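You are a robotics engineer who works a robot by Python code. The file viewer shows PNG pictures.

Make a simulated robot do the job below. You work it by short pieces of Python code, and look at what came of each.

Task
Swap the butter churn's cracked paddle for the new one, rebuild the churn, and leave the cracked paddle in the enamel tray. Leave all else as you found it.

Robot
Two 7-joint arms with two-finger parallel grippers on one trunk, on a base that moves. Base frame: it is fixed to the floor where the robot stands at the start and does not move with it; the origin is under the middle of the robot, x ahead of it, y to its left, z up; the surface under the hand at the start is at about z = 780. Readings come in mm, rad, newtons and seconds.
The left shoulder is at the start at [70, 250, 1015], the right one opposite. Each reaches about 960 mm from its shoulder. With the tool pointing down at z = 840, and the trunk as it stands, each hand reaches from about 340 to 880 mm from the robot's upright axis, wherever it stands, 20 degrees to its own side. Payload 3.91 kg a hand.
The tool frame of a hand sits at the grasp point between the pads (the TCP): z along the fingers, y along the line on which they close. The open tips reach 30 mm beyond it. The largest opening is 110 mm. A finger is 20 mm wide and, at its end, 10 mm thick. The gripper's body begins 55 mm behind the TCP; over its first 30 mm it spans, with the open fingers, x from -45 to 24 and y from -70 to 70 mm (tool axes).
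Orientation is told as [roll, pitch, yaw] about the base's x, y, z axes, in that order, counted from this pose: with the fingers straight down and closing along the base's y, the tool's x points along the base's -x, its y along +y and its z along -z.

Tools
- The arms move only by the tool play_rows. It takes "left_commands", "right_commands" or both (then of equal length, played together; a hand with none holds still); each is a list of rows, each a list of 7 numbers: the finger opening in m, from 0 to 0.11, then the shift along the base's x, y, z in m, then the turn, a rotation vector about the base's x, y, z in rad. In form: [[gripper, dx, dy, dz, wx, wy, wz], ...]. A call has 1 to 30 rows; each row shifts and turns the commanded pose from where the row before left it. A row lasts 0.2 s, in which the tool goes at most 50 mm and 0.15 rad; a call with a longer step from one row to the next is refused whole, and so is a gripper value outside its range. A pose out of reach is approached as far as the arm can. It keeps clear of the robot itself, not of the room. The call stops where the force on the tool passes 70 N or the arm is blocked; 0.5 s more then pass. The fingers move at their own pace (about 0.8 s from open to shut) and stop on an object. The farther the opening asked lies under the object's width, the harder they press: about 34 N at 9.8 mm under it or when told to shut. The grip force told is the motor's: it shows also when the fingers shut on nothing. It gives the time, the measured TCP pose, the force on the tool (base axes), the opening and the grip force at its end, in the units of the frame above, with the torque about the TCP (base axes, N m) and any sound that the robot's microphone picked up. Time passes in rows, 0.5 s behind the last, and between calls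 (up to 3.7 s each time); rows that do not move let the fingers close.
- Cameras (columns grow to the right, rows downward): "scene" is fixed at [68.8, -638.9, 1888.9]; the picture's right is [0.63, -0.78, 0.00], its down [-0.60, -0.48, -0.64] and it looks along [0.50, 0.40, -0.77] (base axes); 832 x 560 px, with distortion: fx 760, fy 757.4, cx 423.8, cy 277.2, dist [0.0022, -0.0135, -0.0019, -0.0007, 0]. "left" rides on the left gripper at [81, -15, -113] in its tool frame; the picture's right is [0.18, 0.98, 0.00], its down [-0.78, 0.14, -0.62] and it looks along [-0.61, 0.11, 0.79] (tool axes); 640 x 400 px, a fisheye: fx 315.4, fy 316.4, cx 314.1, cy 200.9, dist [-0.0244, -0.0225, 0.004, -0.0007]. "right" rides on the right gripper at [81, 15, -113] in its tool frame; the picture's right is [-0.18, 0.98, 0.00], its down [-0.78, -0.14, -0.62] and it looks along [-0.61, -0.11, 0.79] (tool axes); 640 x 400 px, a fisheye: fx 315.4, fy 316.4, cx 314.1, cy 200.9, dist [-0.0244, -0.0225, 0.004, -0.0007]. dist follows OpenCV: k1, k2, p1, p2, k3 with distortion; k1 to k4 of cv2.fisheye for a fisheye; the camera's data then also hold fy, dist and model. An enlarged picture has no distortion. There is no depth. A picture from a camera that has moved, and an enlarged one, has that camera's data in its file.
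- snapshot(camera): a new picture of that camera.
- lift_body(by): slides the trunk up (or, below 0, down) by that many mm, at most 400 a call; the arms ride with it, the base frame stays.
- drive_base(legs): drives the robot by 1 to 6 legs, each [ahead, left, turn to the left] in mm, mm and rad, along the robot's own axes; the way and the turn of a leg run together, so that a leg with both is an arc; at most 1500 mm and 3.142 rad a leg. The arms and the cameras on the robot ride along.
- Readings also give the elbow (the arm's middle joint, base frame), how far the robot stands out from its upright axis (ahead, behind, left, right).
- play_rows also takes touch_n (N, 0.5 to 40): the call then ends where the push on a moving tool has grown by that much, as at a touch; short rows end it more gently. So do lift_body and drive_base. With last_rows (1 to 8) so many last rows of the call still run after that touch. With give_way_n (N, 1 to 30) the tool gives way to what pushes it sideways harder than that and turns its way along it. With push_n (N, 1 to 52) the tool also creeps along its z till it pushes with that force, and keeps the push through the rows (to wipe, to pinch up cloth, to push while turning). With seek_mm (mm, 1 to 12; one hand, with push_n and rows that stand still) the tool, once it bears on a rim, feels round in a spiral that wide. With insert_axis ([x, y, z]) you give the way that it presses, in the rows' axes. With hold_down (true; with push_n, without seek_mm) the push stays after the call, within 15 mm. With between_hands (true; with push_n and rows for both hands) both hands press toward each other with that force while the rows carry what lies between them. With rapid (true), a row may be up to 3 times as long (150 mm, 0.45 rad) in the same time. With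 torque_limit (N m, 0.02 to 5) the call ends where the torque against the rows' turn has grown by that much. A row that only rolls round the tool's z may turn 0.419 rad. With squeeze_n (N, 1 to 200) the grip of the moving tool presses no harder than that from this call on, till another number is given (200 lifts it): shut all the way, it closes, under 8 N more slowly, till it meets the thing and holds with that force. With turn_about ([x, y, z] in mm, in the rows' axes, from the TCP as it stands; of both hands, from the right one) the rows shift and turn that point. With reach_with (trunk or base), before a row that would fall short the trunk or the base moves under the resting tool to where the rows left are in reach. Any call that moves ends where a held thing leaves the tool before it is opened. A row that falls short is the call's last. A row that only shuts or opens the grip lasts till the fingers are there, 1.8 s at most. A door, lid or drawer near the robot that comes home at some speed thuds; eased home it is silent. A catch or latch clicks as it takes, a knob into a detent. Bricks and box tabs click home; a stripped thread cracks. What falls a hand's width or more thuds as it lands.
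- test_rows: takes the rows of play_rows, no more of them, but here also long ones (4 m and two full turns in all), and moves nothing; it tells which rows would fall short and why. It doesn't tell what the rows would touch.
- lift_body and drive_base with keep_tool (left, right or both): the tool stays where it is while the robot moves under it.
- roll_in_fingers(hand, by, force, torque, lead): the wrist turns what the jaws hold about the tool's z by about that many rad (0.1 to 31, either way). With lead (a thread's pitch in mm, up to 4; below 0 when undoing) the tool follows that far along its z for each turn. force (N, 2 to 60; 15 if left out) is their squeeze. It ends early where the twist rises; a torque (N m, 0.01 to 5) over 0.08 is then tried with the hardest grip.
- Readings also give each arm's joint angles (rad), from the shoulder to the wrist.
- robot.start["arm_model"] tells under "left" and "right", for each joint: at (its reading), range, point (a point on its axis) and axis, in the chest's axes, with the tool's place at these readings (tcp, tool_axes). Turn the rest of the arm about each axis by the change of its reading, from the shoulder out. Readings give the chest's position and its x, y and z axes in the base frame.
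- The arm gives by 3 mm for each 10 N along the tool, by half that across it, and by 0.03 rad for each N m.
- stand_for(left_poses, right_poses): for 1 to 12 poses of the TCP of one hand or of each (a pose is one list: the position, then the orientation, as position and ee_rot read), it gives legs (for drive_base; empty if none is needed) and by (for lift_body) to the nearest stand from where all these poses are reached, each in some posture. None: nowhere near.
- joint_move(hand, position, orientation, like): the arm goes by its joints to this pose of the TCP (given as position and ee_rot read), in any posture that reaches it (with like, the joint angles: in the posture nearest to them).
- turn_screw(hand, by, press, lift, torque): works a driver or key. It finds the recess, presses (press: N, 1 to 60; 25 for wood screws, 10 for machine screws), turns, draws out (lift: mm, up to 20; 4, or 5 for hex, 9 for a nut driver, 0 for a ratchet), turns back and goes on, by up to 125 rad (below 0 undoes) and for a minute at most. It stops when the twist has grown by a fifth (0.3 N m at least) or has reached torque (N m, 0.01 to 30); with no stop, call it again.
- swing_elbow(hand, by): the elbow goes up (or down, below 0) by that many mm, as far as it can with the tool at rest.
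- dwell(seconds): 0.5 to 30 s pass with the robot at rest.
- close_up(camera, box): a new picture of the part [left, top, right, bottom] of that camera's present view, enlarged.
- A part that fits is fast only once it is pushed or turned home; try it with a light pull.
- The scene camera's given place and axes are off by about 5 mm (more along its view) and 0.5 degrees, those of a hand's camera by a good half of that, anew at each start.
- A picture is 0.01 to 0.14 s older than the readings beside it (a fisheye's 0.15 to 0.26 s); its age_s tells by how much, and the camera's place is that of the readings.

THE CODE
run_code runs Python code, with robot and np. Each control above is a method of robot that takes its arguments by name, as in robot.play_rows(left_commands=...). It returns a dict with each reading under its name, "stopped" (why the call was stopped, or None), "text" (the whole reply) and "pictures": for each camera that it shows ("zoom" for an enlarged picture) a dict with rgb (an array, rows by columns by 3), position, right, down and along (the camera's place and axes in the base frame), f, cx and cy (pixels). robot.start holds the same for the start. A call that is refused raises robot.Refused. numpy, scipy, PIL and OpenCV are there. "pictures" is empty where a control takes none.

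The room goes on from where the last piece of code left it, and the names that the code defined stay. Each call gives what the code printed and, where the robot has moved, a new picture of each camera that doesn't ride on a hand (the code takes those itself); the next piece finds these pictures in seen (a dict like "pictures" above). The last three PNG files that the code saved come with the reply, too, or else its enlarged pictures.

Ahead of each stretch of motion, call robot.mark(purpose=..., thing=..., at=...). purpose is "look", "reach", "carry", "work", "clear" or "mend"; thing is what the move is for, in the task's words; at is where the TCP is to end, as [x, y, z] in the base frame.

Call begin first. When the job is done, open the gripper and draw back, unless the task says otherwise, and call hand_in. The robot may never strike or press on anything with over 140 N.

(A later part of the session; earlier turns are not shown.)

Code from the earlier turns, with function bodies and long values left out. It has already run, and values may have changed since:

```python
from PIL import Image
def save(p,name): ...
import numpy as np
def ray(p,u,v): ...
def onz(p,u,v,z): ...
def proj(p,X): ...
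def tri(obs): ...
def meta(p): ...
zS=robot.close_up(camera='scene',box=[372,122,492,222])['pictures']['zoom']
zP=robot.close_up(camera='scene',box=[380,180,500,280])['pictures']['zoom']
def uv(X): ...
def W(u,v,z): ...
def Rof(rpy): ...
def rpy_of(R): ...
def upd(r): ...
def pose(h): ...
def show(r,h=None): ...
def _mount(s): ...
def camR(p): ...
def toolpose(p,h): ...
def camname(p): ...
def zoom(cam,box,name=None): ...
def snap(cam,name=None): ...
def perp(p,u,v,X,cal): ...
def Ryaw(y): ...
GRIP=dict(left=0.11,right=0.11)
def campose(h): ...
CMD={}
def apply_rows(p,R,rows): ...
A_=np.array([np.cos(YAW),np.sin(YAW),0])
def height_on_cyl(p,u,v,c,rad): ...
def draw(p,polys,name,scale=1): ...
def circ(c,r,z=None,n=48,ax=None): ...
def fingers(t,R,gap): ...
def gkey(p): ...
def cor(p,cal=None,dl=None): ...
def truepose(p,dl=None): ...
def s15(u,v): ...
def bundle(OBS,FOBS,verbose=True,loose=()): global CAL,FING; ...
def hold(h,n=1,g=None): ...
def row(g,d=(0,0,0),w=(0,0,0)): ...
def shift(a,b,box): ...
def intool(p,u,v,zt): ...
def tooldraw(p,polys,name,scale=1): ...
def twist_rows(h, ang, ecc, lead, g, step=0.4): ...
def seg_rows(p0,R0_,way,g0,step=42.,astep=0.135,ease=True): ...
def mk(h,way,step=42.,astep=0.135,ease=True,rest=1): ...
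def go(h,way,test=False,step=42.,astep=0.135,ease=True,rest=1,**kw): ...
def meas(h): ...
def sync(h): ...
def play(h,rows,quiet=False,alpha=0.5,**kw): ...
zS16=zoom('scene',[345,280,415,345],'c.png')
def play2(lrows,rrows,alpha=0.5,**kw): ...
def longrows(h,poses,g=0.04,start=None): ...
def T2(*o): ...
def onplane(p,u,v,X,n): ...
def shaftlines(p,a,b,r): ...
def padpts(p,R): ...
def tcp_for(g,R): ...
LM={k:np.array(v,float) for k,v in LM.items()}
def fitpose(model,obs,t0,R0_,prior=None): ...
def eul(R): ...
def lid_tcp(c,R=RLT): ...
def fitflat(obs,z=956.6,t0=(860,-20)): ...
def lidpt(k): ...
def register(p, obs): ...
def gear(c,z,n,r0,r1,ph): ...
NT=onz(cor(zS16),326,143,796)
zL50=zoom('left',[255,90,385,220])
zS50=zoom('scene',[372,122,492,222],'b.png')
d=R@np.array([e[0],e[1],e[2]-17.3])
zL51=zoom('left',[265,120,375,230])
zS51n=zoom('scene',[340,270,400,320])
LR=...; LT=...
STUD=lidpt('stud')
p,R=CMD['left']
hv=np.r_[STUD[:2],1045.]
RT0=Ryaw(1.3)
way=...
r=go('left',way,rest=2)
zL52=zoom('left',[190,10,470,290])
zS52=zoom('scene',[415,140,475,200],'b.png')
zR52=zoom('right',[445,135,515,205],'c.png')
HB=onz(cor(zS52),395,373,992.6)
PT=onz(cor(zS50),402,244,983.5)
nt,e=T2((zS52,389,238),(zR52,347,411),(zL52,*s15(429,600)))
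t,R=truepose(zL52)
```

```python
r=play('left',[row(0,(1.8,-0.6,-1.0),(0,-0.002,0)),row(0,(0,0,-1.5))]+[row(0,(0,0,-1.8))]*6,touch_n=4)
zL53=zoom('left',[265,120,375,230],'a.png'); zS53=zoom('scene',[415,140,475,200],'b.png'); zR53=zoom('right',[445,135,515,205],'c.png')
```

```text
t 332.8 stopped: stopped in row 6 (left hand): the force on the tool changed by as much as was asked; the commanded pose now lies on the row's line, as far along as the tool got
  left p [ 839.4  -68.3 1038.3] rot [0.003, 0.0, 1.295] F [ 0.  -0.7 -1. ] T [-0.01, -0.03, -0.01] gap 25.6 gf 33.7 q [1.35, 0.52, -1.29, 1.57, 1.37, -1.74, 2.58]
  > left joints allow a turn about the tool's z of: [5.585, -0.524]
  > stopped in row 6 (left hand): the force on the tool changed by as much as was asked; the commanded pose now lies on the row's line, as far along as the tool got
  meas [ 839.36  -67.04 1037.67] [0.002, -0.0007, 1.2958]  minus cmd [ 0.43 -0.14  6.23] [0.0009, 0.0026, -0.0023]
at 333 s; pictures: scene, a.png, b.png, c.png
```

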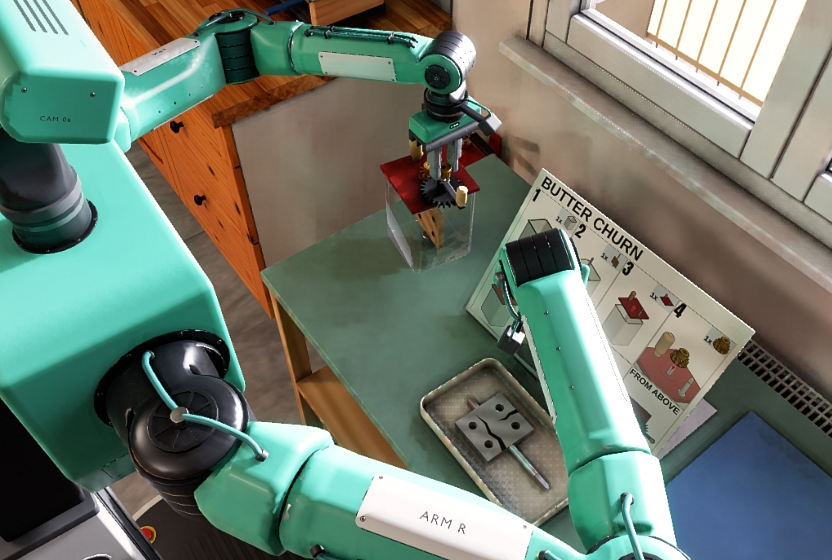

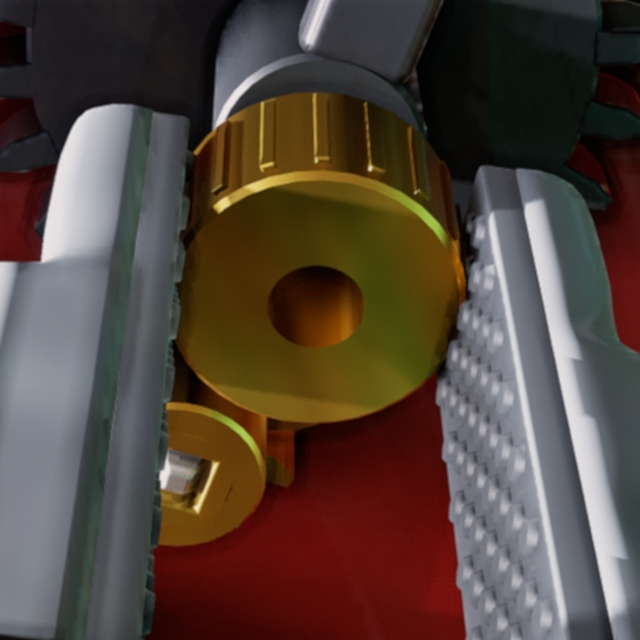

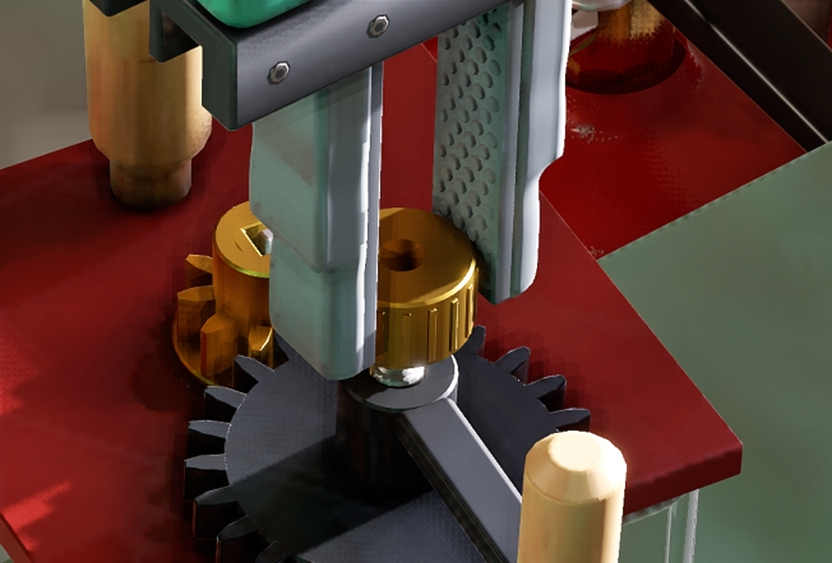

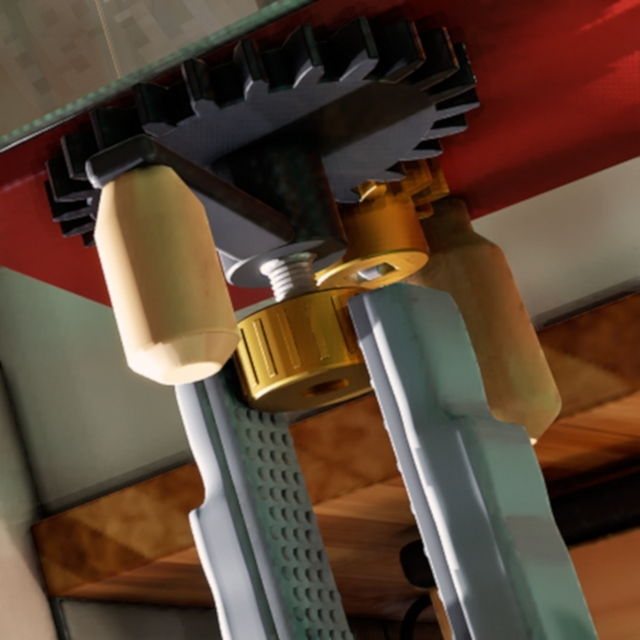

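```python
HB2=onz(cor(zS53),398,371.5,992.6); print(HB2-HB)
register(zR53,[(HB2,284,262,zR53),(PT+(HB2-HB)*0.6,372,272,zR53)])
nt2,e=T2((zS53,401,255),(zR53,327,387)); print(nt2,e,'rel. hub',nt2-HB2)
print('in hand',intool(zL53,316,307,18.0))
draw(zR53,[circ(nt2,13.3),circ(nt2-[0,0,16],13.3),[HB2,HB2+[0,0,30]]],'a.png',1.5)
```

```text
[ 0.66 -0.18 -0.  ]
reg right [-1.18  1.24 -0.75] [-1.15  0.94 -0.01] [0.37 0.32]
[ 838.24  -65.95 1019.71] [0.24, 0.24] rel. hub [ 1.02  1.05 27.11]
in hand [-0.75  0.   18.  ]
at 333 s; pictures: a.png
```

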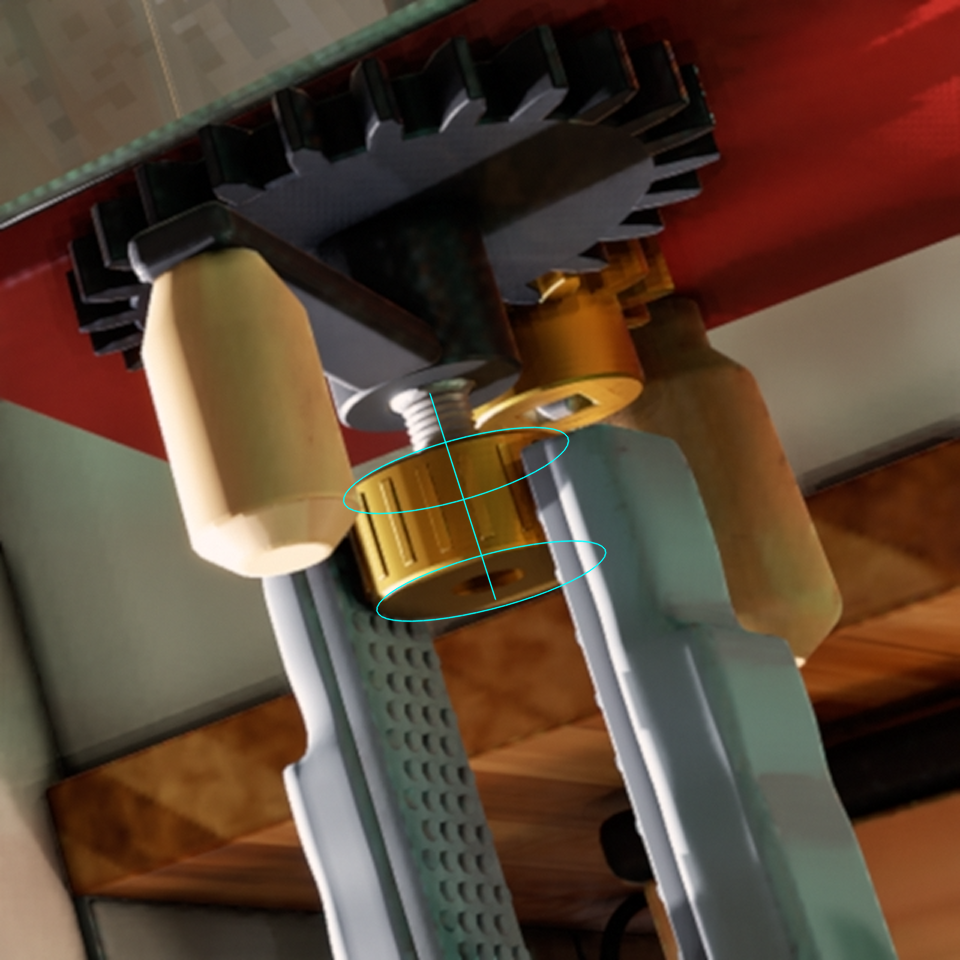

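```python
robot.mark(purpose='work',thing='brass nut: screw on',at=[838.0,-66.0,1027.])
sync('left')
rows=[row(0,(-0.3,0,0)),row(0),row(0)]+twist_rows('left',-5.2,(-0.75,0),0.0,0.0,step=0.36)+[row(0)]
r=play('left',rows,push_n=5,torque_limit=0.25)
zL54=zoom('left',[265,120,375,230],'a.png'); zS54=zoom('scene',[415,140,475,200],'b.png'); zR54=zoom('right',[445,135,515,205],'c.png')
zP5=zoom('scene',[380,180,500,280]); print('jar foot',shift(zP,zP5,(240,470,340,535)))
```

```text
t 337.2 stopped: None
  left p [ 839.   -67.1 1031.9] rot [-0.003, 0.0, 2.377] F [-0.4 -1.8  3.2] T [0.01, 0.07, 0.05] gap 25.6 gf 33.9 q [1.42, 0.53, -1.41, 1.56, 1.44, -1.65, -2.61]
  > left joints allow a turn about the tool's z of: [0.349, -5.76]
  meas [ 839.64  -67.27 1031.89] [-0.0036, -0.0009, 2.3775]  minus cmd [-0.17 -0.43 -5.77] [0.002, -0.0035, -0.0015]
jar foot (array([ 0.95, -0.15], dtype=float32), 0.97)
at 337 s; pictures: scene, a.png, b.png, c.png
```

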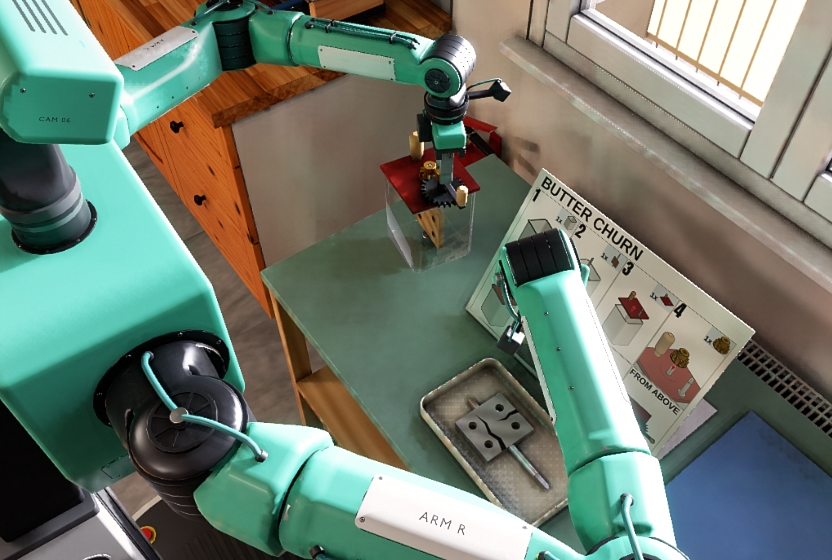

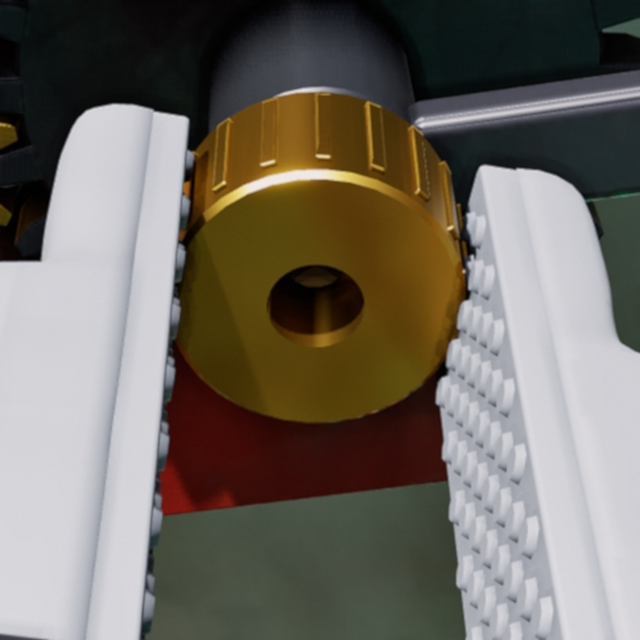

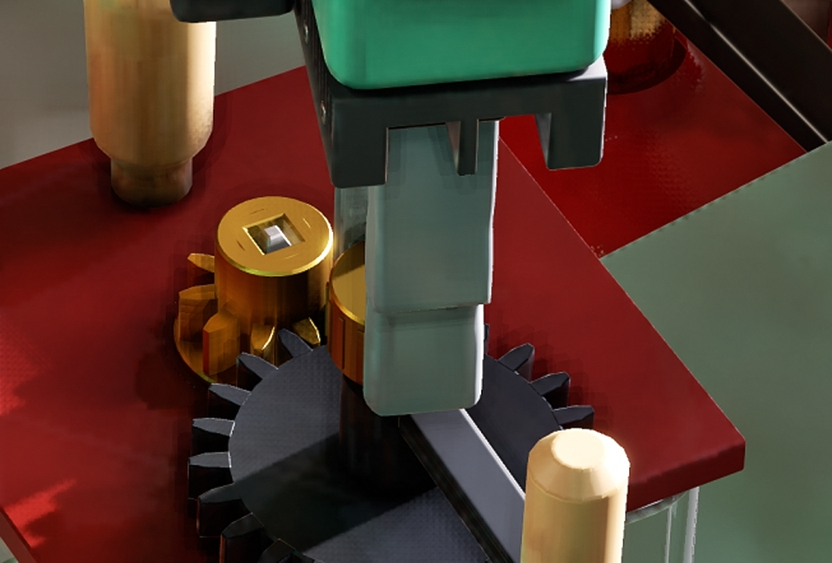

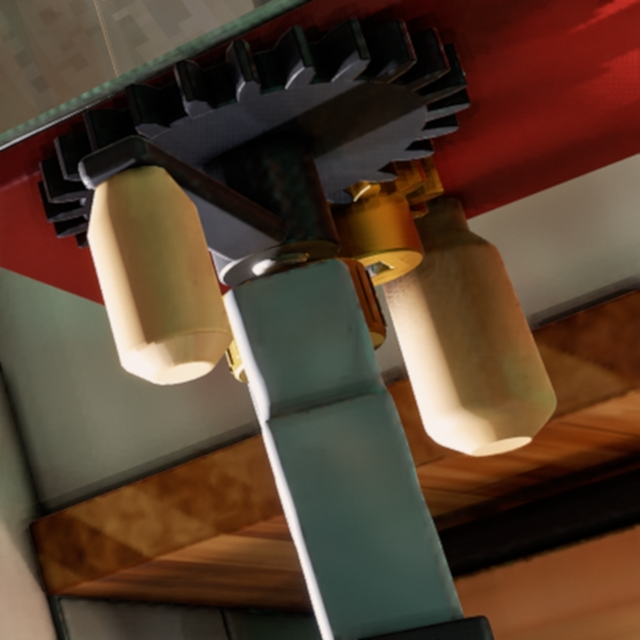

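```python
zN9=zoom('left',[285,140,355,210],'a.png')
def stroke(ang=5.25,shift_=(0,0,0),lead=1.25,step=0.41,tl=0.25,sq=20):
    p,R=CMD['left']; n=int(np.ceil(ang/0.41+0.4)); w=np.ones(n); w[0]=0.8; w[-1]=0.8; w=w/w.sum()*ang; zax=-R[:,2]
    rows=[row(0.036)]+[row(0.036,np.array(shift_)/n,zax*a) for a in w]+[row(0.0)]
    play('left',rows,quiet=True,alpha=0,squeeze_n=sq)
    pic=zoom('left',[285,140,355,210])
    r=play('left',twist_rows('left',-ang,(0,0),lead,0.0,step=step)+[row(0)],alpha=0,torque_limit=tl)
    return r,pic
p,R=CMD['left']; CMD['left']=(p,Ryaw(rpy_of(R)[2]))
r,pic=stroke(shift_=R@np.array([-0.6,0,0])+[0,0,0.5])
save(pic,'b.png'); zN10=zoom('left',[285,140,355,210],'c.png')
```

```text
t 345.1 stopped: None
  left p [ 839.8  -67.3 1026.8] rot [-0.002, -0.002, 2.38] F [-2.1 -2.2  0. ] T [-0.04, 0.01, 0.03] gap 25.7 gf 18.8 q [1.44, 0.54, -1.44, 1.56, 1.45, -1.63, -2.61]
  > left joints allow a turn about the tool's z of: [0.349, -5.76]
  meas [ 839.7   -67.1  1027.56] [-0.0015, -0.0031, 2.3795]  minus cmd [ 0.49 -0.24 -3.79] [0.0032, 0.0012, 0.002]
at 345 s; pictures: scene, a.png, b.png, c.png
```

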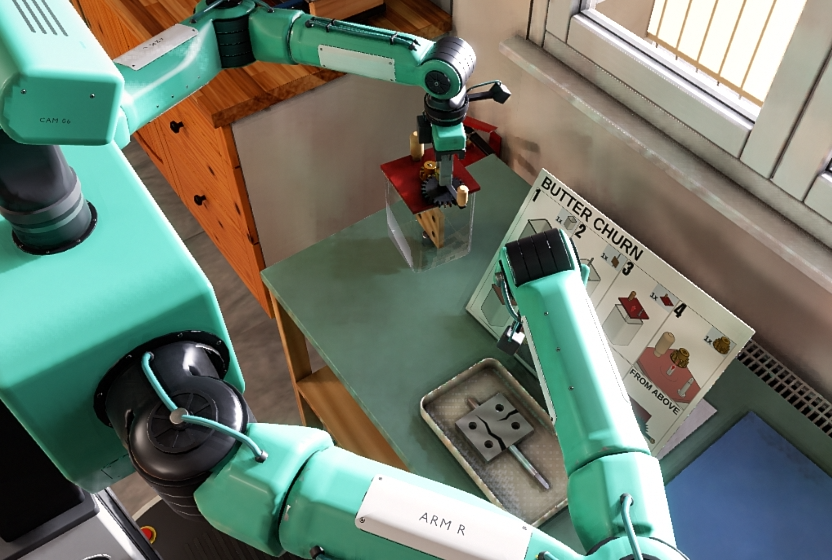

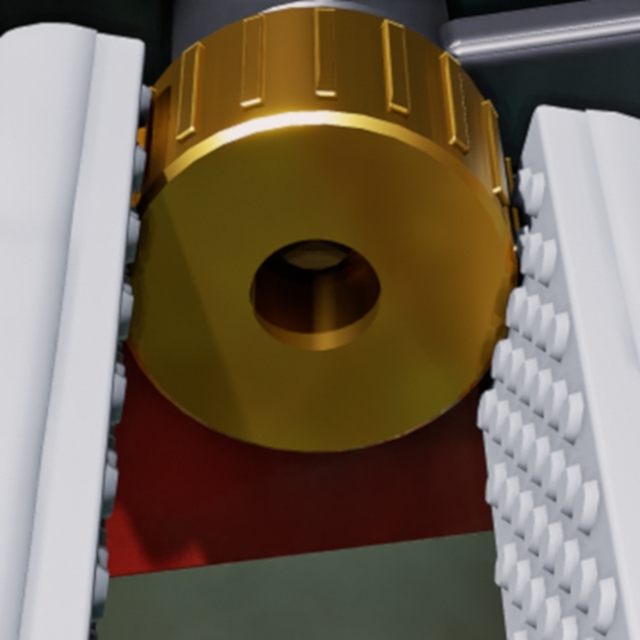

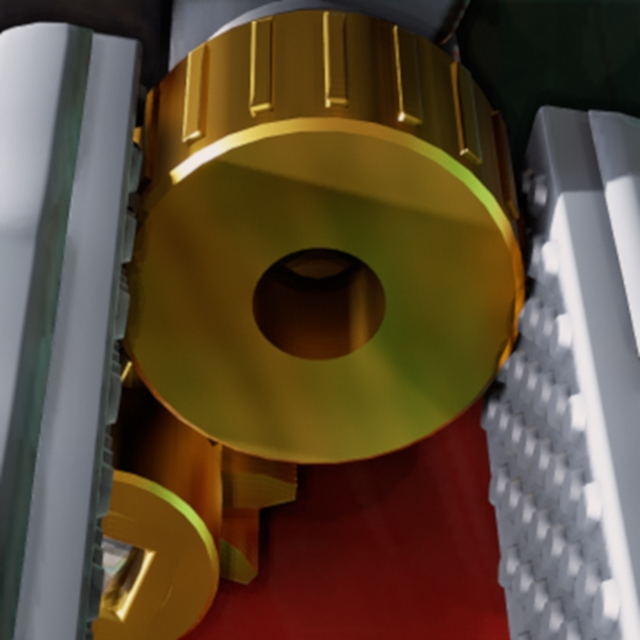

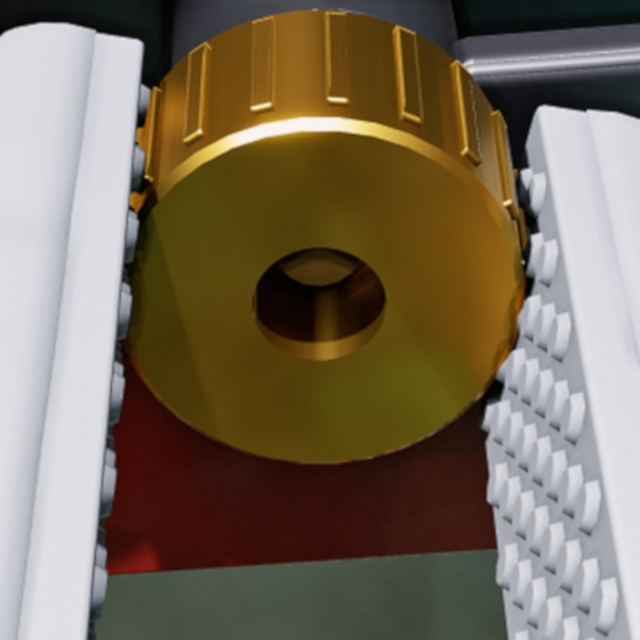

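```python
e=intool(zN10,319,304,14.8); print(e)
p,R=meas('left'); CMD['left']=(p,Ryaw(rpy_of(R)[2]))
r,pic=stroke(shift_=R@np.array([e[0]*0.7,0,0])+[0,0,3.0]); zN11=zoom('left',[285,140,355,210],'a.png')
if not r['stopped']:
    r,pic=stroke(); zN12=zoom('left',[285,140,355,210],'b.png')
zR55=zoom('right',[445,135,515,205],'c.png')
zP5=zoom('scene',[380,180,500,280]); print('jar foot',shift(zP,zP5,(240,470,340,535)))
```

```text
[ 0.72 -0.14 14.8 ]
t 352.8 stopped: None
  left p [ 840.7  -67.7 1030. ] rot [-0.003, -0.003, 2.385] F [-1.5 -0.1 -0.6] T [-0.05, 0.02, 0.03] gap 25.7 gf 20.0 q [1.43, 0.54, -1.43, 1.56, 1.44, -1.63, -2.6]
  > left joints allow a turn about the tool's z of: [0.349, -5.76]
  meas [ 840.46  -67.37 1030.04] [-0.0028, -0.0035, 2.3854]  minus cmd [0.4  0.07 0.52] [0.0044, 0.0006, 0.0059]
t 360.4 stopped: None
  left p [ 839.5  -67.2 1029.9] rot [-0.003, -0.005, 2.381] F [ 1.2 -1.8 -0.7] T [-0.01, -0.02, 0.0] gap 25.7 gf 19.7 q [1.44, 0.54, -1.45, 1.56, 1.46, -1.63, -2.6]
  > left joints allow a turn about the tool's z of: [0.349, -5.76]
  meas [ 840.15  -67.2  1028.9 ] [-0.0025, -0.0051, 2.3819]  minus cmd [0.09 0.25 0.43] [0.0053, 0.002, 0.0024]
jar foot (array([ 0.94, -0.19], dtype=float32), 0.97)
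at 360 s; pictures: scene, a.png, b.png, c.png
```

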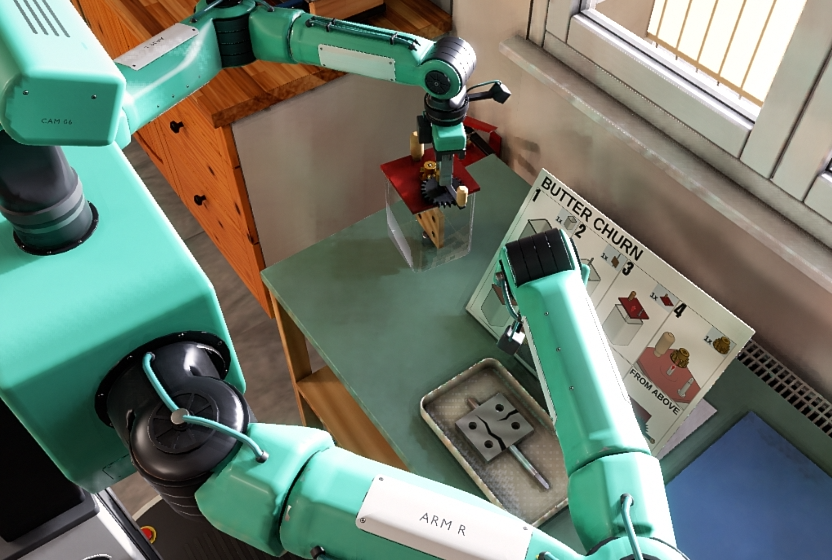

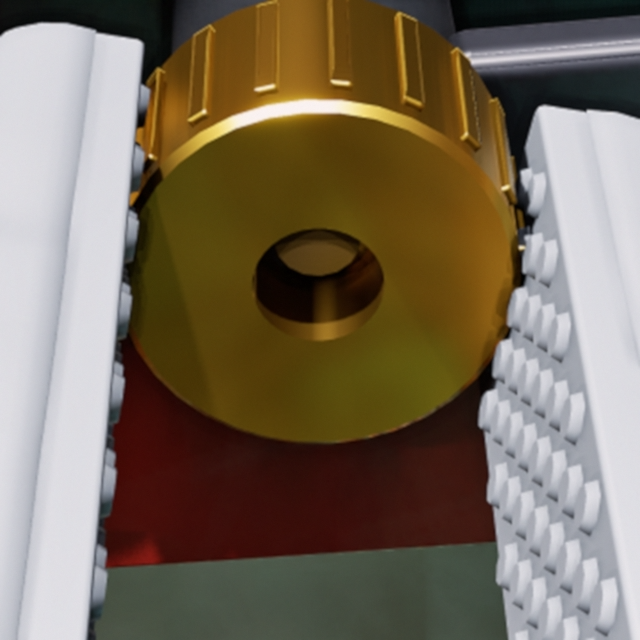

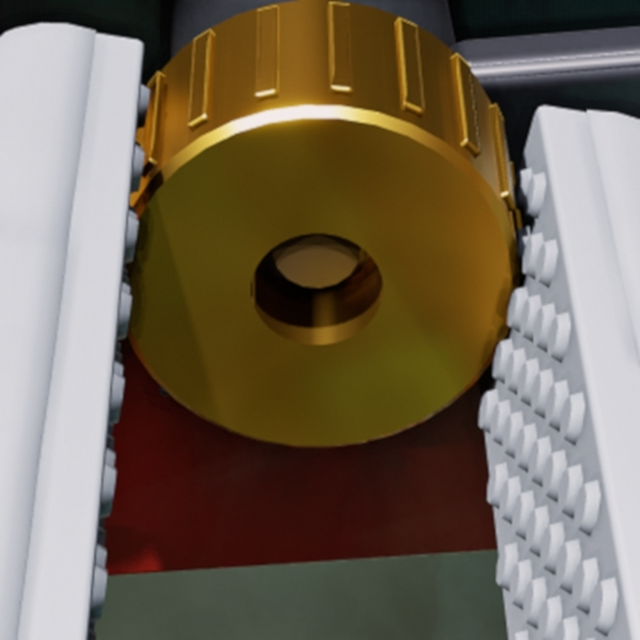

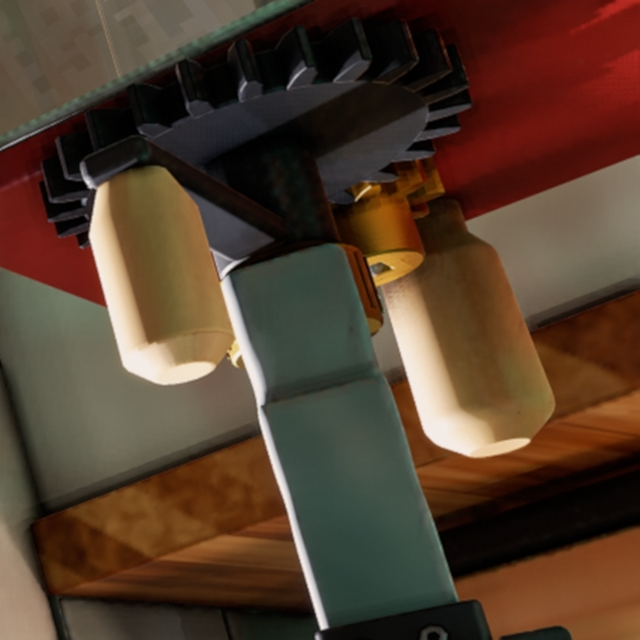

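```python
r,pic=stroke(step=0.2,tl=0.13,sq=13); zN13=zoom('left',[285,140,355,210],'a.png')
zR56=zoom('right',[445,135,515,205],'c.png')
zP5=zoom('scene',[380,180,500,280],'b.png'); print('jar foot',shift(zP,zP5,(240,470,340,535)))
```

```text
t 370.2 stopped: stopped in row 24 (left hand): the torque grew by the amount asked; the commanded pose is now the measured one
  left p [ 838.7  -67.8 1028.2] rot [-0.004, -0.009, -2.874] F [0.9 0.1 0. ] T [-0.02, 0.01, -0.15] gap 25.9 gf 13.5 q [1.41, 0.53, -1.4, 1.56, 1.44, -1.66, -1.58]
  > left joints allow a turn about the tool's z of: [1.396, -4.712]
  > stopped in row 24 (left hand): the torque grew by the amount asked; the commanded pose is now the measured one
  meas [ 839.76  -67.47 1028.13] [-0.003, -0.0099, -2.8724]  minus cmd [-0.3  -0.03  0.7 ] [0.0055, 0.0093, 1.0313]
jar foot (array([ 0.91, -0.21], dtype=float32), 0.96)
at 370 s; pictures: scene, a.png, c.png, b.png
```

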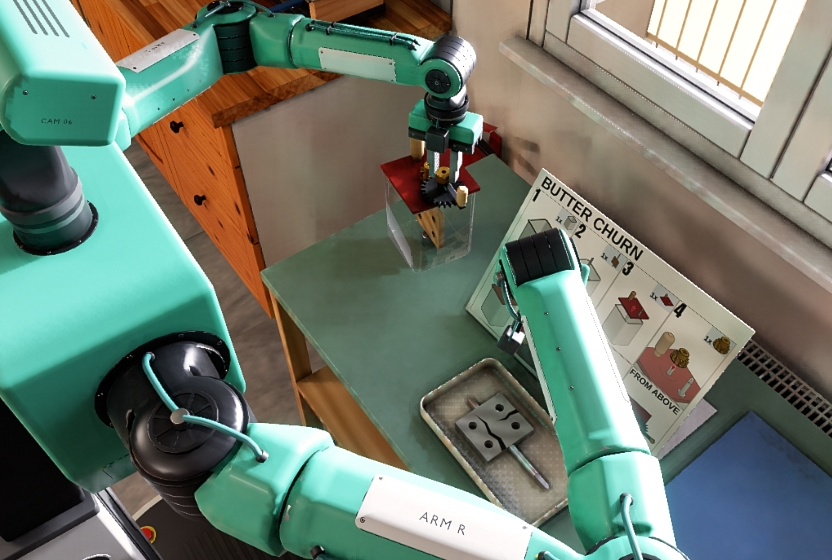

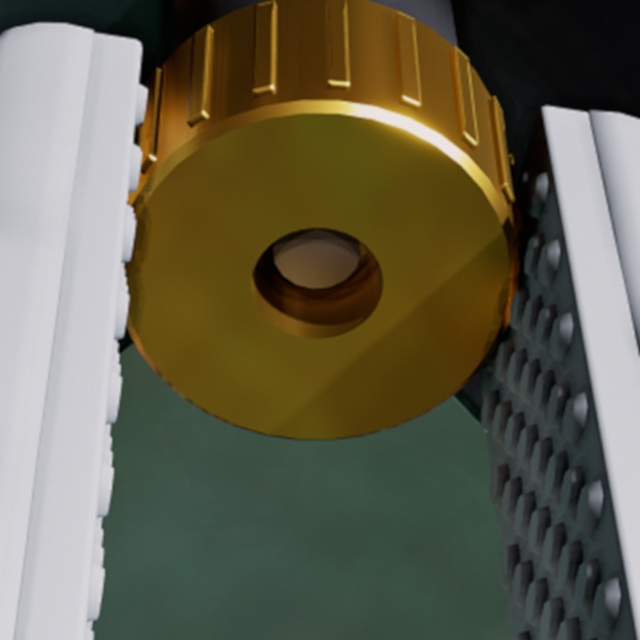

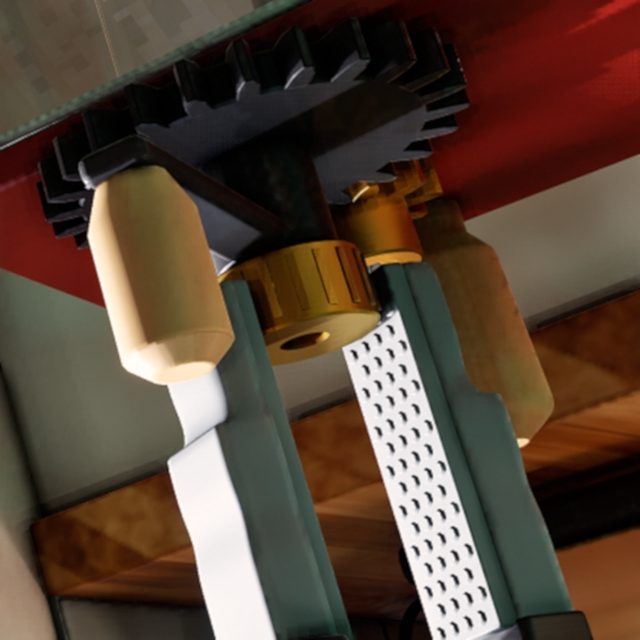

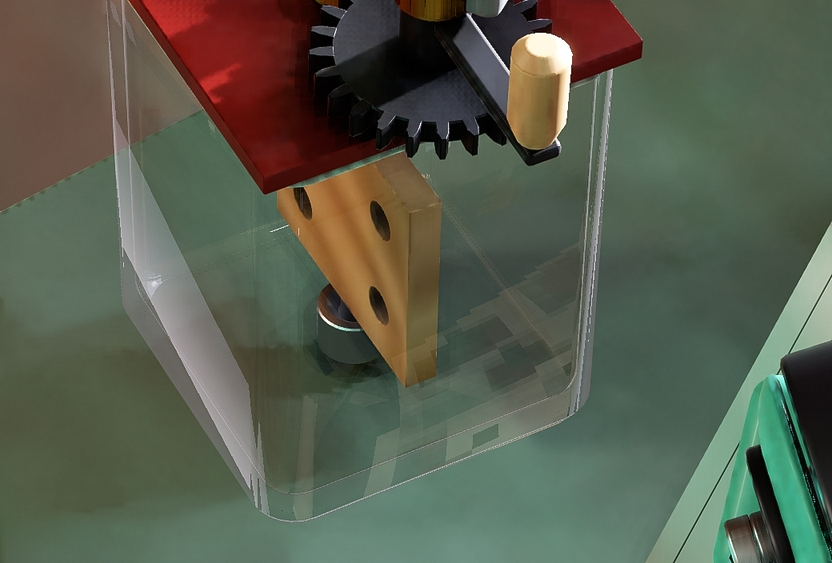

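```python
p,R=CMD['left']; zax=-R[:,2]
r=play('left',[row(0),row(0,w=-0.03*zax),row(0,w=-0.03*zax),row(0,w=-0.03*zax),row(0),row(0),row(0)],squeeze_n=22,alpha=0)
zN14=zoom('left',[285,140,355,210],'a.png'); print(shift(zN13,zN14,(230,5,440,120)))
zP6=zoom('scene',[380,180,500,280]); print('jar foot',shift(zP,zP6,(240,470,340,535)),'lid',shift(zP5,zP6,(220,140,310,215)))
```

```text
t 371.7 stopped: None
  left p [ 839.4  -67.6 1027.7] rot [-0.004, -0.011, -2.95] F [-1.3 -0.7  0.3] T [-0.01, -0.03, 0.22] gap 25.3 gf 19.6 q [1.41, 0.53, -1.4, 1.56, 1.44, -1.66, -1.66]
  > left joints allow a turn about the tool's z of: [1.222, -4.712]
  meas [ 840.04  -67.01 1027.58] [-0.0032, -0.0109, -2.9507]  minus cmd [ 0.27  0.46 -0.55] [0.001, 0.001, 0.0118]
(array([-1.85,  0.59], dtype=float32), 0.97)
jar foot (array([ 0.9 , -0.21], dtype=float32), 0.96) lid (array([-1.47, -0.28], dtype=float32), 0.83)
at 372 s; pictures: scene, a.png
```

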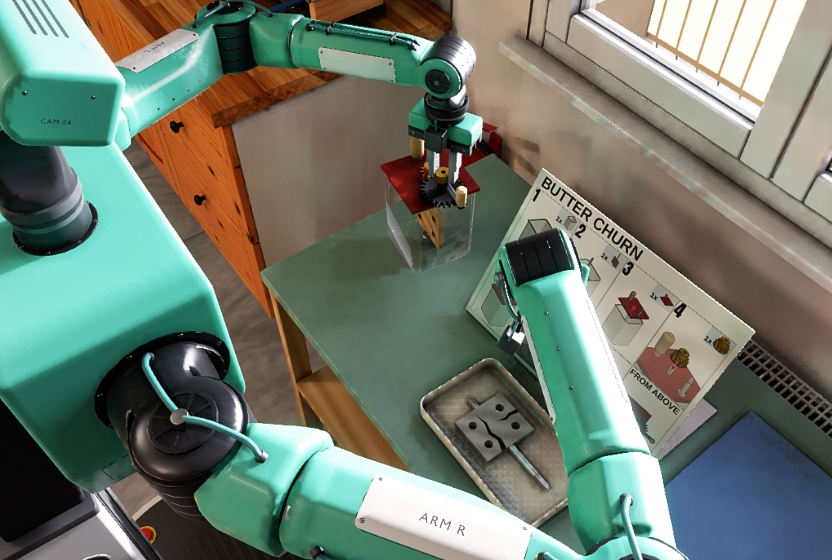

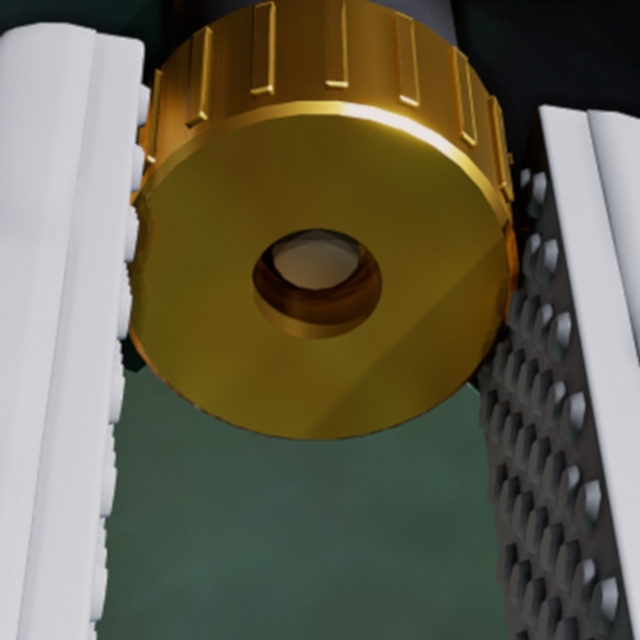

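```python
r=play('left',[row(0,w=-0.03*zax),row(0,w=-0.03*zax),row(0),row(0),row(0)],squeeze_n=28,alpha=0)
zN15=zoom('left',[285,140,355,210],'a.png'); print(shift(zN14,zN15,(230,5,440,120)))
zP7=zoom('scene',[380,180,500,280]); print('jar foot',shift(zP,zP7,(240,470,340,535)),'lid',shift(zP5,zP7,(220,140,310,215)))
```

```text
t 372.8 stopped: None
  left p [ 839.3  -67.8 1027.7] rot [-0.002, -0.011, -3.008] F [-1.4  0.3 -0.1] T [0.01, 0.04, 0.21] gap 25.7 gf 26.5 q [1.41, 0.53, -1.4, 1.56, 1.44, -1.66, -1.72]
  > left joints allow a turn about the tool's z of: [1.222, -4.712]
  meas [ 839.59  -67.21 1027.88] [-0.0012, -0.0109, -3.0077]  minus cmd [-0.17  0.26 -0.24] [-0.0003, 0.0006, 0.0148]
(array([-1.26,  0.37], dtype=float32), 0.98)
jar foot (array([ 0.9 , -0.22], dtype=float32), 0.96) lid (array([-1.13, -0.65], dtype=float32), 0.8)
at 373 s; pictures: scene, a.png
```

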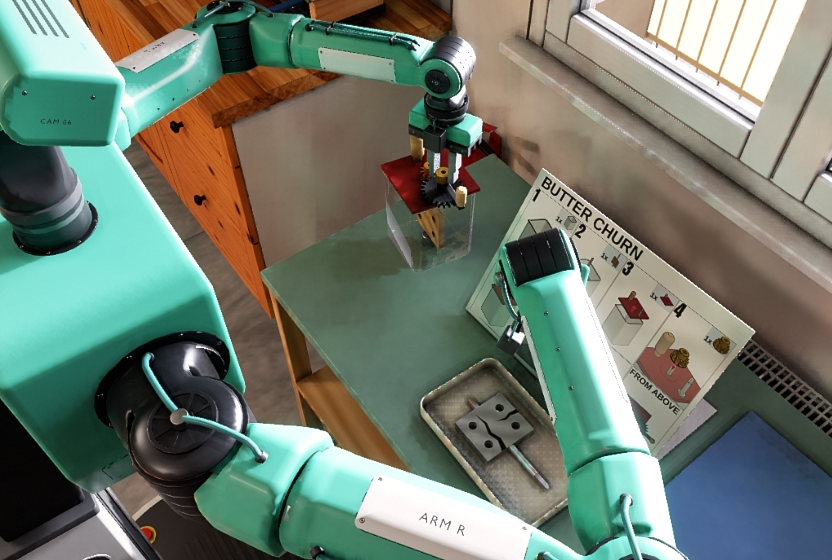

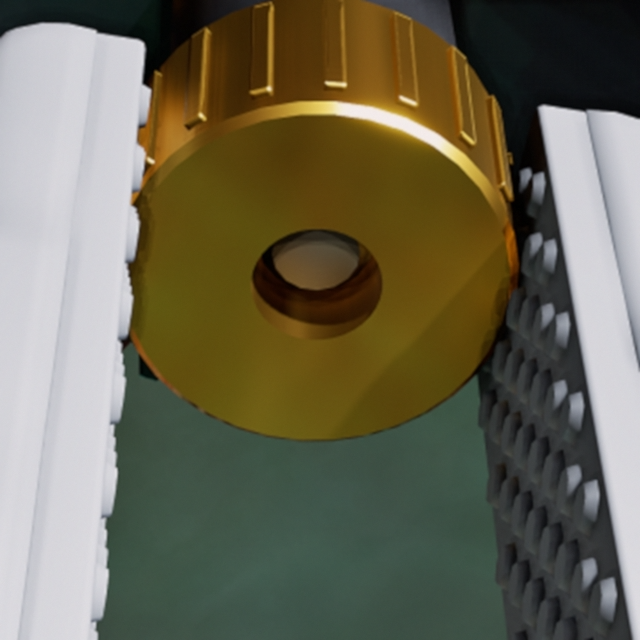

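```python
r=play('left',[row(0,w=-0.04*zax)]*4+[row(0)]*3,alpha=0)
zN16=zoom('left',[285,140,355,210],'a.png'); print(shift(zN15,zN16,(230,5,440,120)))
zP8=zoom('scene',[380,180,500,280]); print('jar foot',shift(zP,zP8,(240,470,340,535)),'lid',shift(zP5,zP8,(220,140,310,215)))
```

```text
t 374.3 stopped: None
  left p [ 839.7  -67.8 1027.7] rot [0.001, -0.009, 3.114] F [-1.4 -0.2  0.8] T [-0.01, 0.04, 0.29] gap 25.7 gf 27.2 q [1.41, 0.53, -1.4, 1.56, 1.44, -1.66, -1.88]
  > left joints allow a turn about the tool's z of: [1.047, -4.887]
  meas [ 840.3   -67.35 1028.03] [0.0014, -0.0096, 3.115]  minus cmd [ 0.53  0.12 -0.1 ] [-0.0012, -0.0007, 0.0143]
(array([-18.9 ,  13.26], dtype=float32), 0.72)
jar foot (array([ 0.91, -0.24], dtype=float32), 0.96) lid (array([-0.78, -0.98], dtype=float32), 0.74)
at 374 s; pictures: scene, a.png
```

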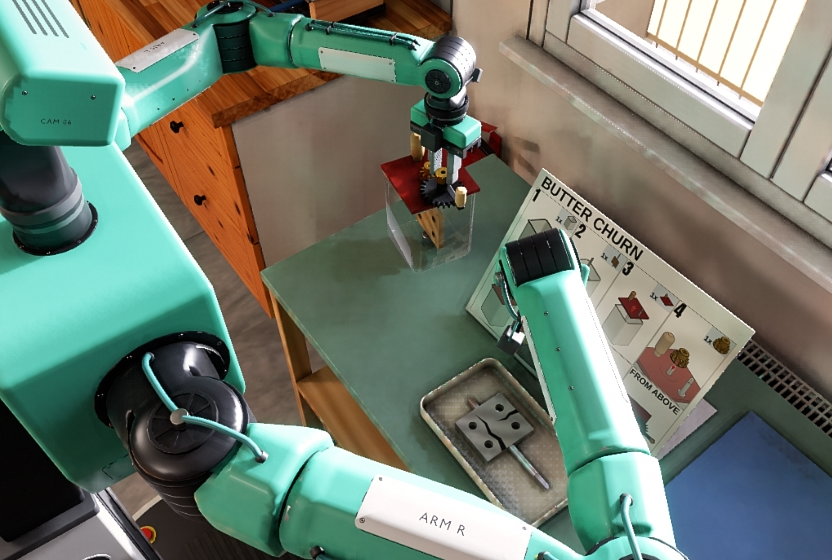

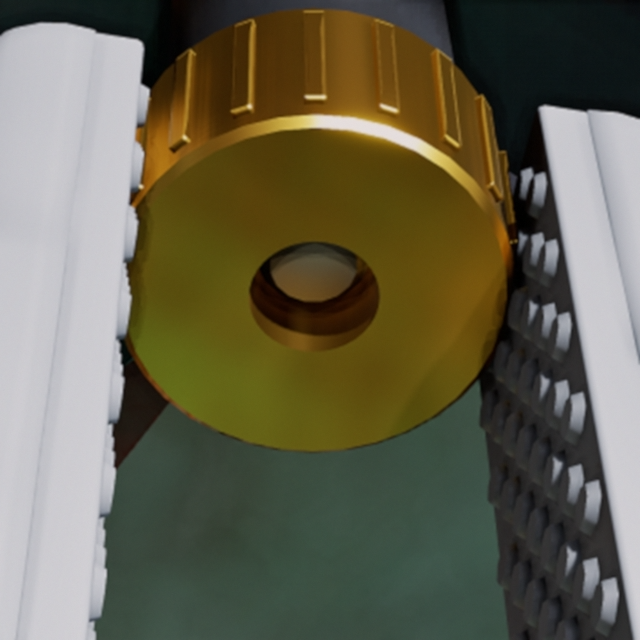

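```python
r=play('left',[row(0)]*2+[row(0,w=-0.04*zax)]*3+[row(0)]*2,squeeze_n=200,alpha=0)
zN17=zoom('left',[285,140,355,210],'a.png'); print(shift(zN16,zN17,(230,15,440,130)))
zP9=zoom('scene',[380,180,500,280],'b.png'); print('jar foot',shift(zP,zP9,(240,470,340,535)),'lid',shift(zP5,zP9,(220,140,310,215)))
```

```text
t 376.0 stopped: None
  left p [ 839.7  -68.  1027.6] rot [0.002, -0.01, 2.994] F [ 1.9 -2.1  0.1] T [-0.04, -0.02, 0.26] gap 25.8 gf 28.9 q [1.41, 0.53, -1.4, 1.56, 1.44, -1.66, -2.0]
  > left joints allow a turn about the tool's z of: [0.873, -5.061]
  meas [ 839.32  -67.77 1028.  ] [0.0026, -0.0102, 2.9954]  minus cmd [-0.45 -0.3  -0.13] [-0.0011, 0.0001, 0.0147]
(array([-23.  ,   7.91], dtype=float32), 0.6)
jar foot (array([ 0.89, -0.24], dtype=float32), 0.96) lid (array([-0.68, -1.22], dtype=float32), 0.72)
at 376 s; pictures: scene, a.png, b.png
```

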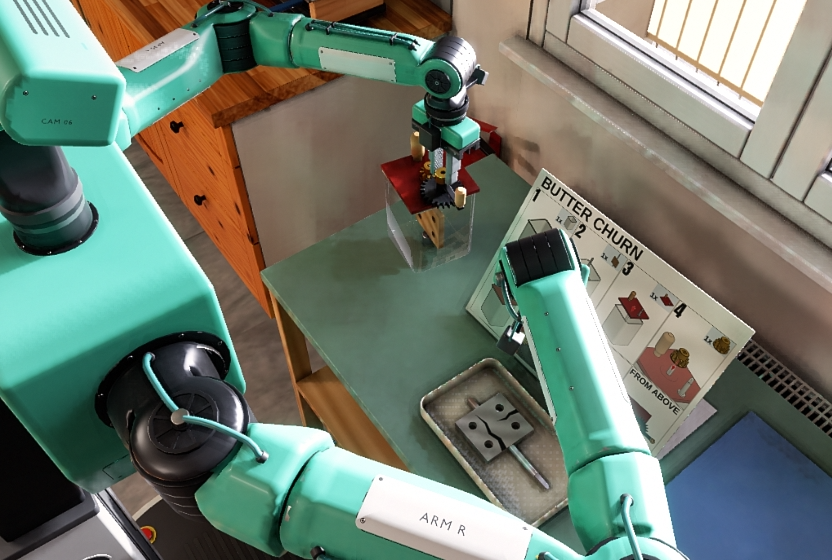

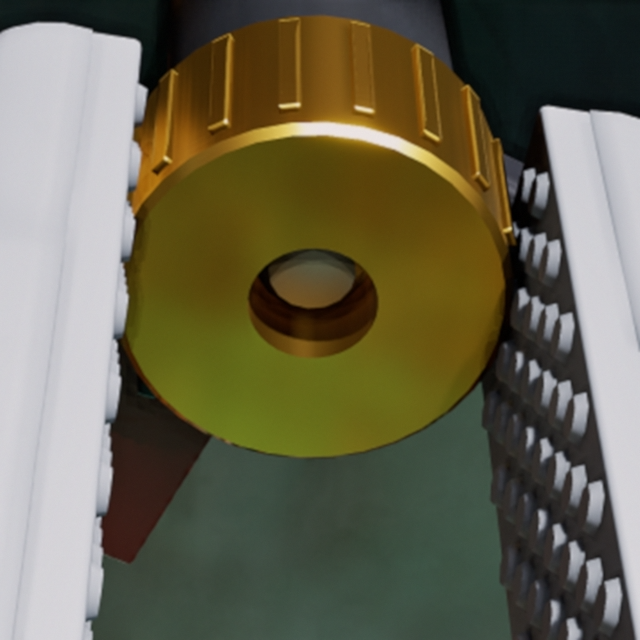

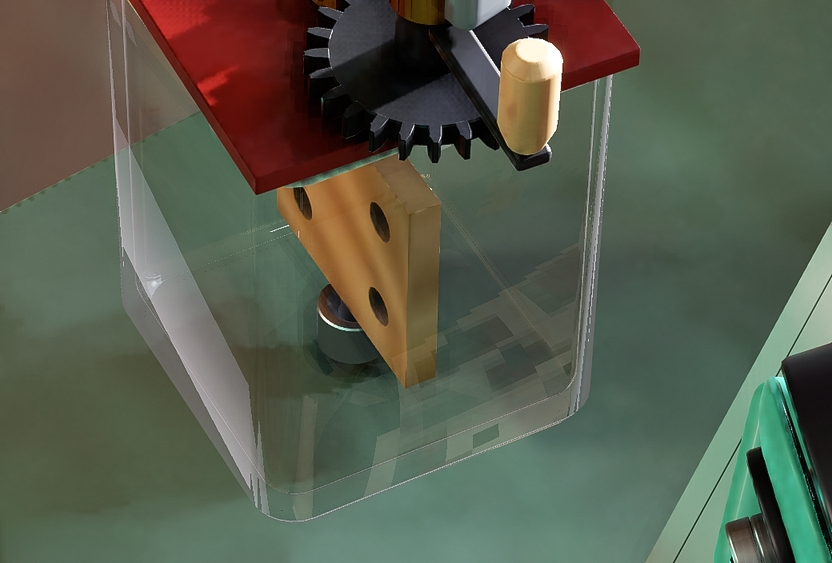

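```python
p,R=meas('left'); CMD['left']=(p,R)
END=W(700,260,1150)
robot.mark(purpose='clear',thing='rebuilt butter churn',at=[float(x) for x in END])
pre=[row(0.042),row(0.042)]; GRIP['left']=0.042
rows=pre+mk('left',[(p+[0,0,50],None,0.042,25),(END,Ryaw(-2.3),0.08)],rest=2)
txt=robot.test_rows(left_commands=rows)['text']; print(txt)
if 'short' not in txt:
    r=play('left',rows)
    zF=zoom('scene',[372,122,492,222]); zF2=zoom('scene',[370,105,520,280],'b.png'); zFR=zoom('right',[420,60,550,200],'c.png')
    Image.fromarray(np.vstack([zS['rgb'],zF['rgb']])).save('a.png')
```

```text
every row is in reach
t 379.3 stopped: None
  left p [ 743.6   69.9 1150.2] rot [0.002, 0.001, -2.307] F [ 0.2 -0.1 -1.2] T [-0.01, 0.0, -0.02] gap 79.8 gf 0.1 q [1.53, 0.91, -1.26, 2.03, 1.67, -1.83, -0.89]
  > left joints allow a turn about the tool's z of: [2.094, -3.84]
  meas [ 744.03   69.81 1149.89] [0.0025, 0.0016, -2.3068]  minus cmd [ 0.59 -0.16 -0.11] [-0.0005, -0.0029, -0.0068]
at 379 s; pictures: scene, b.png, c.png, a.png
```

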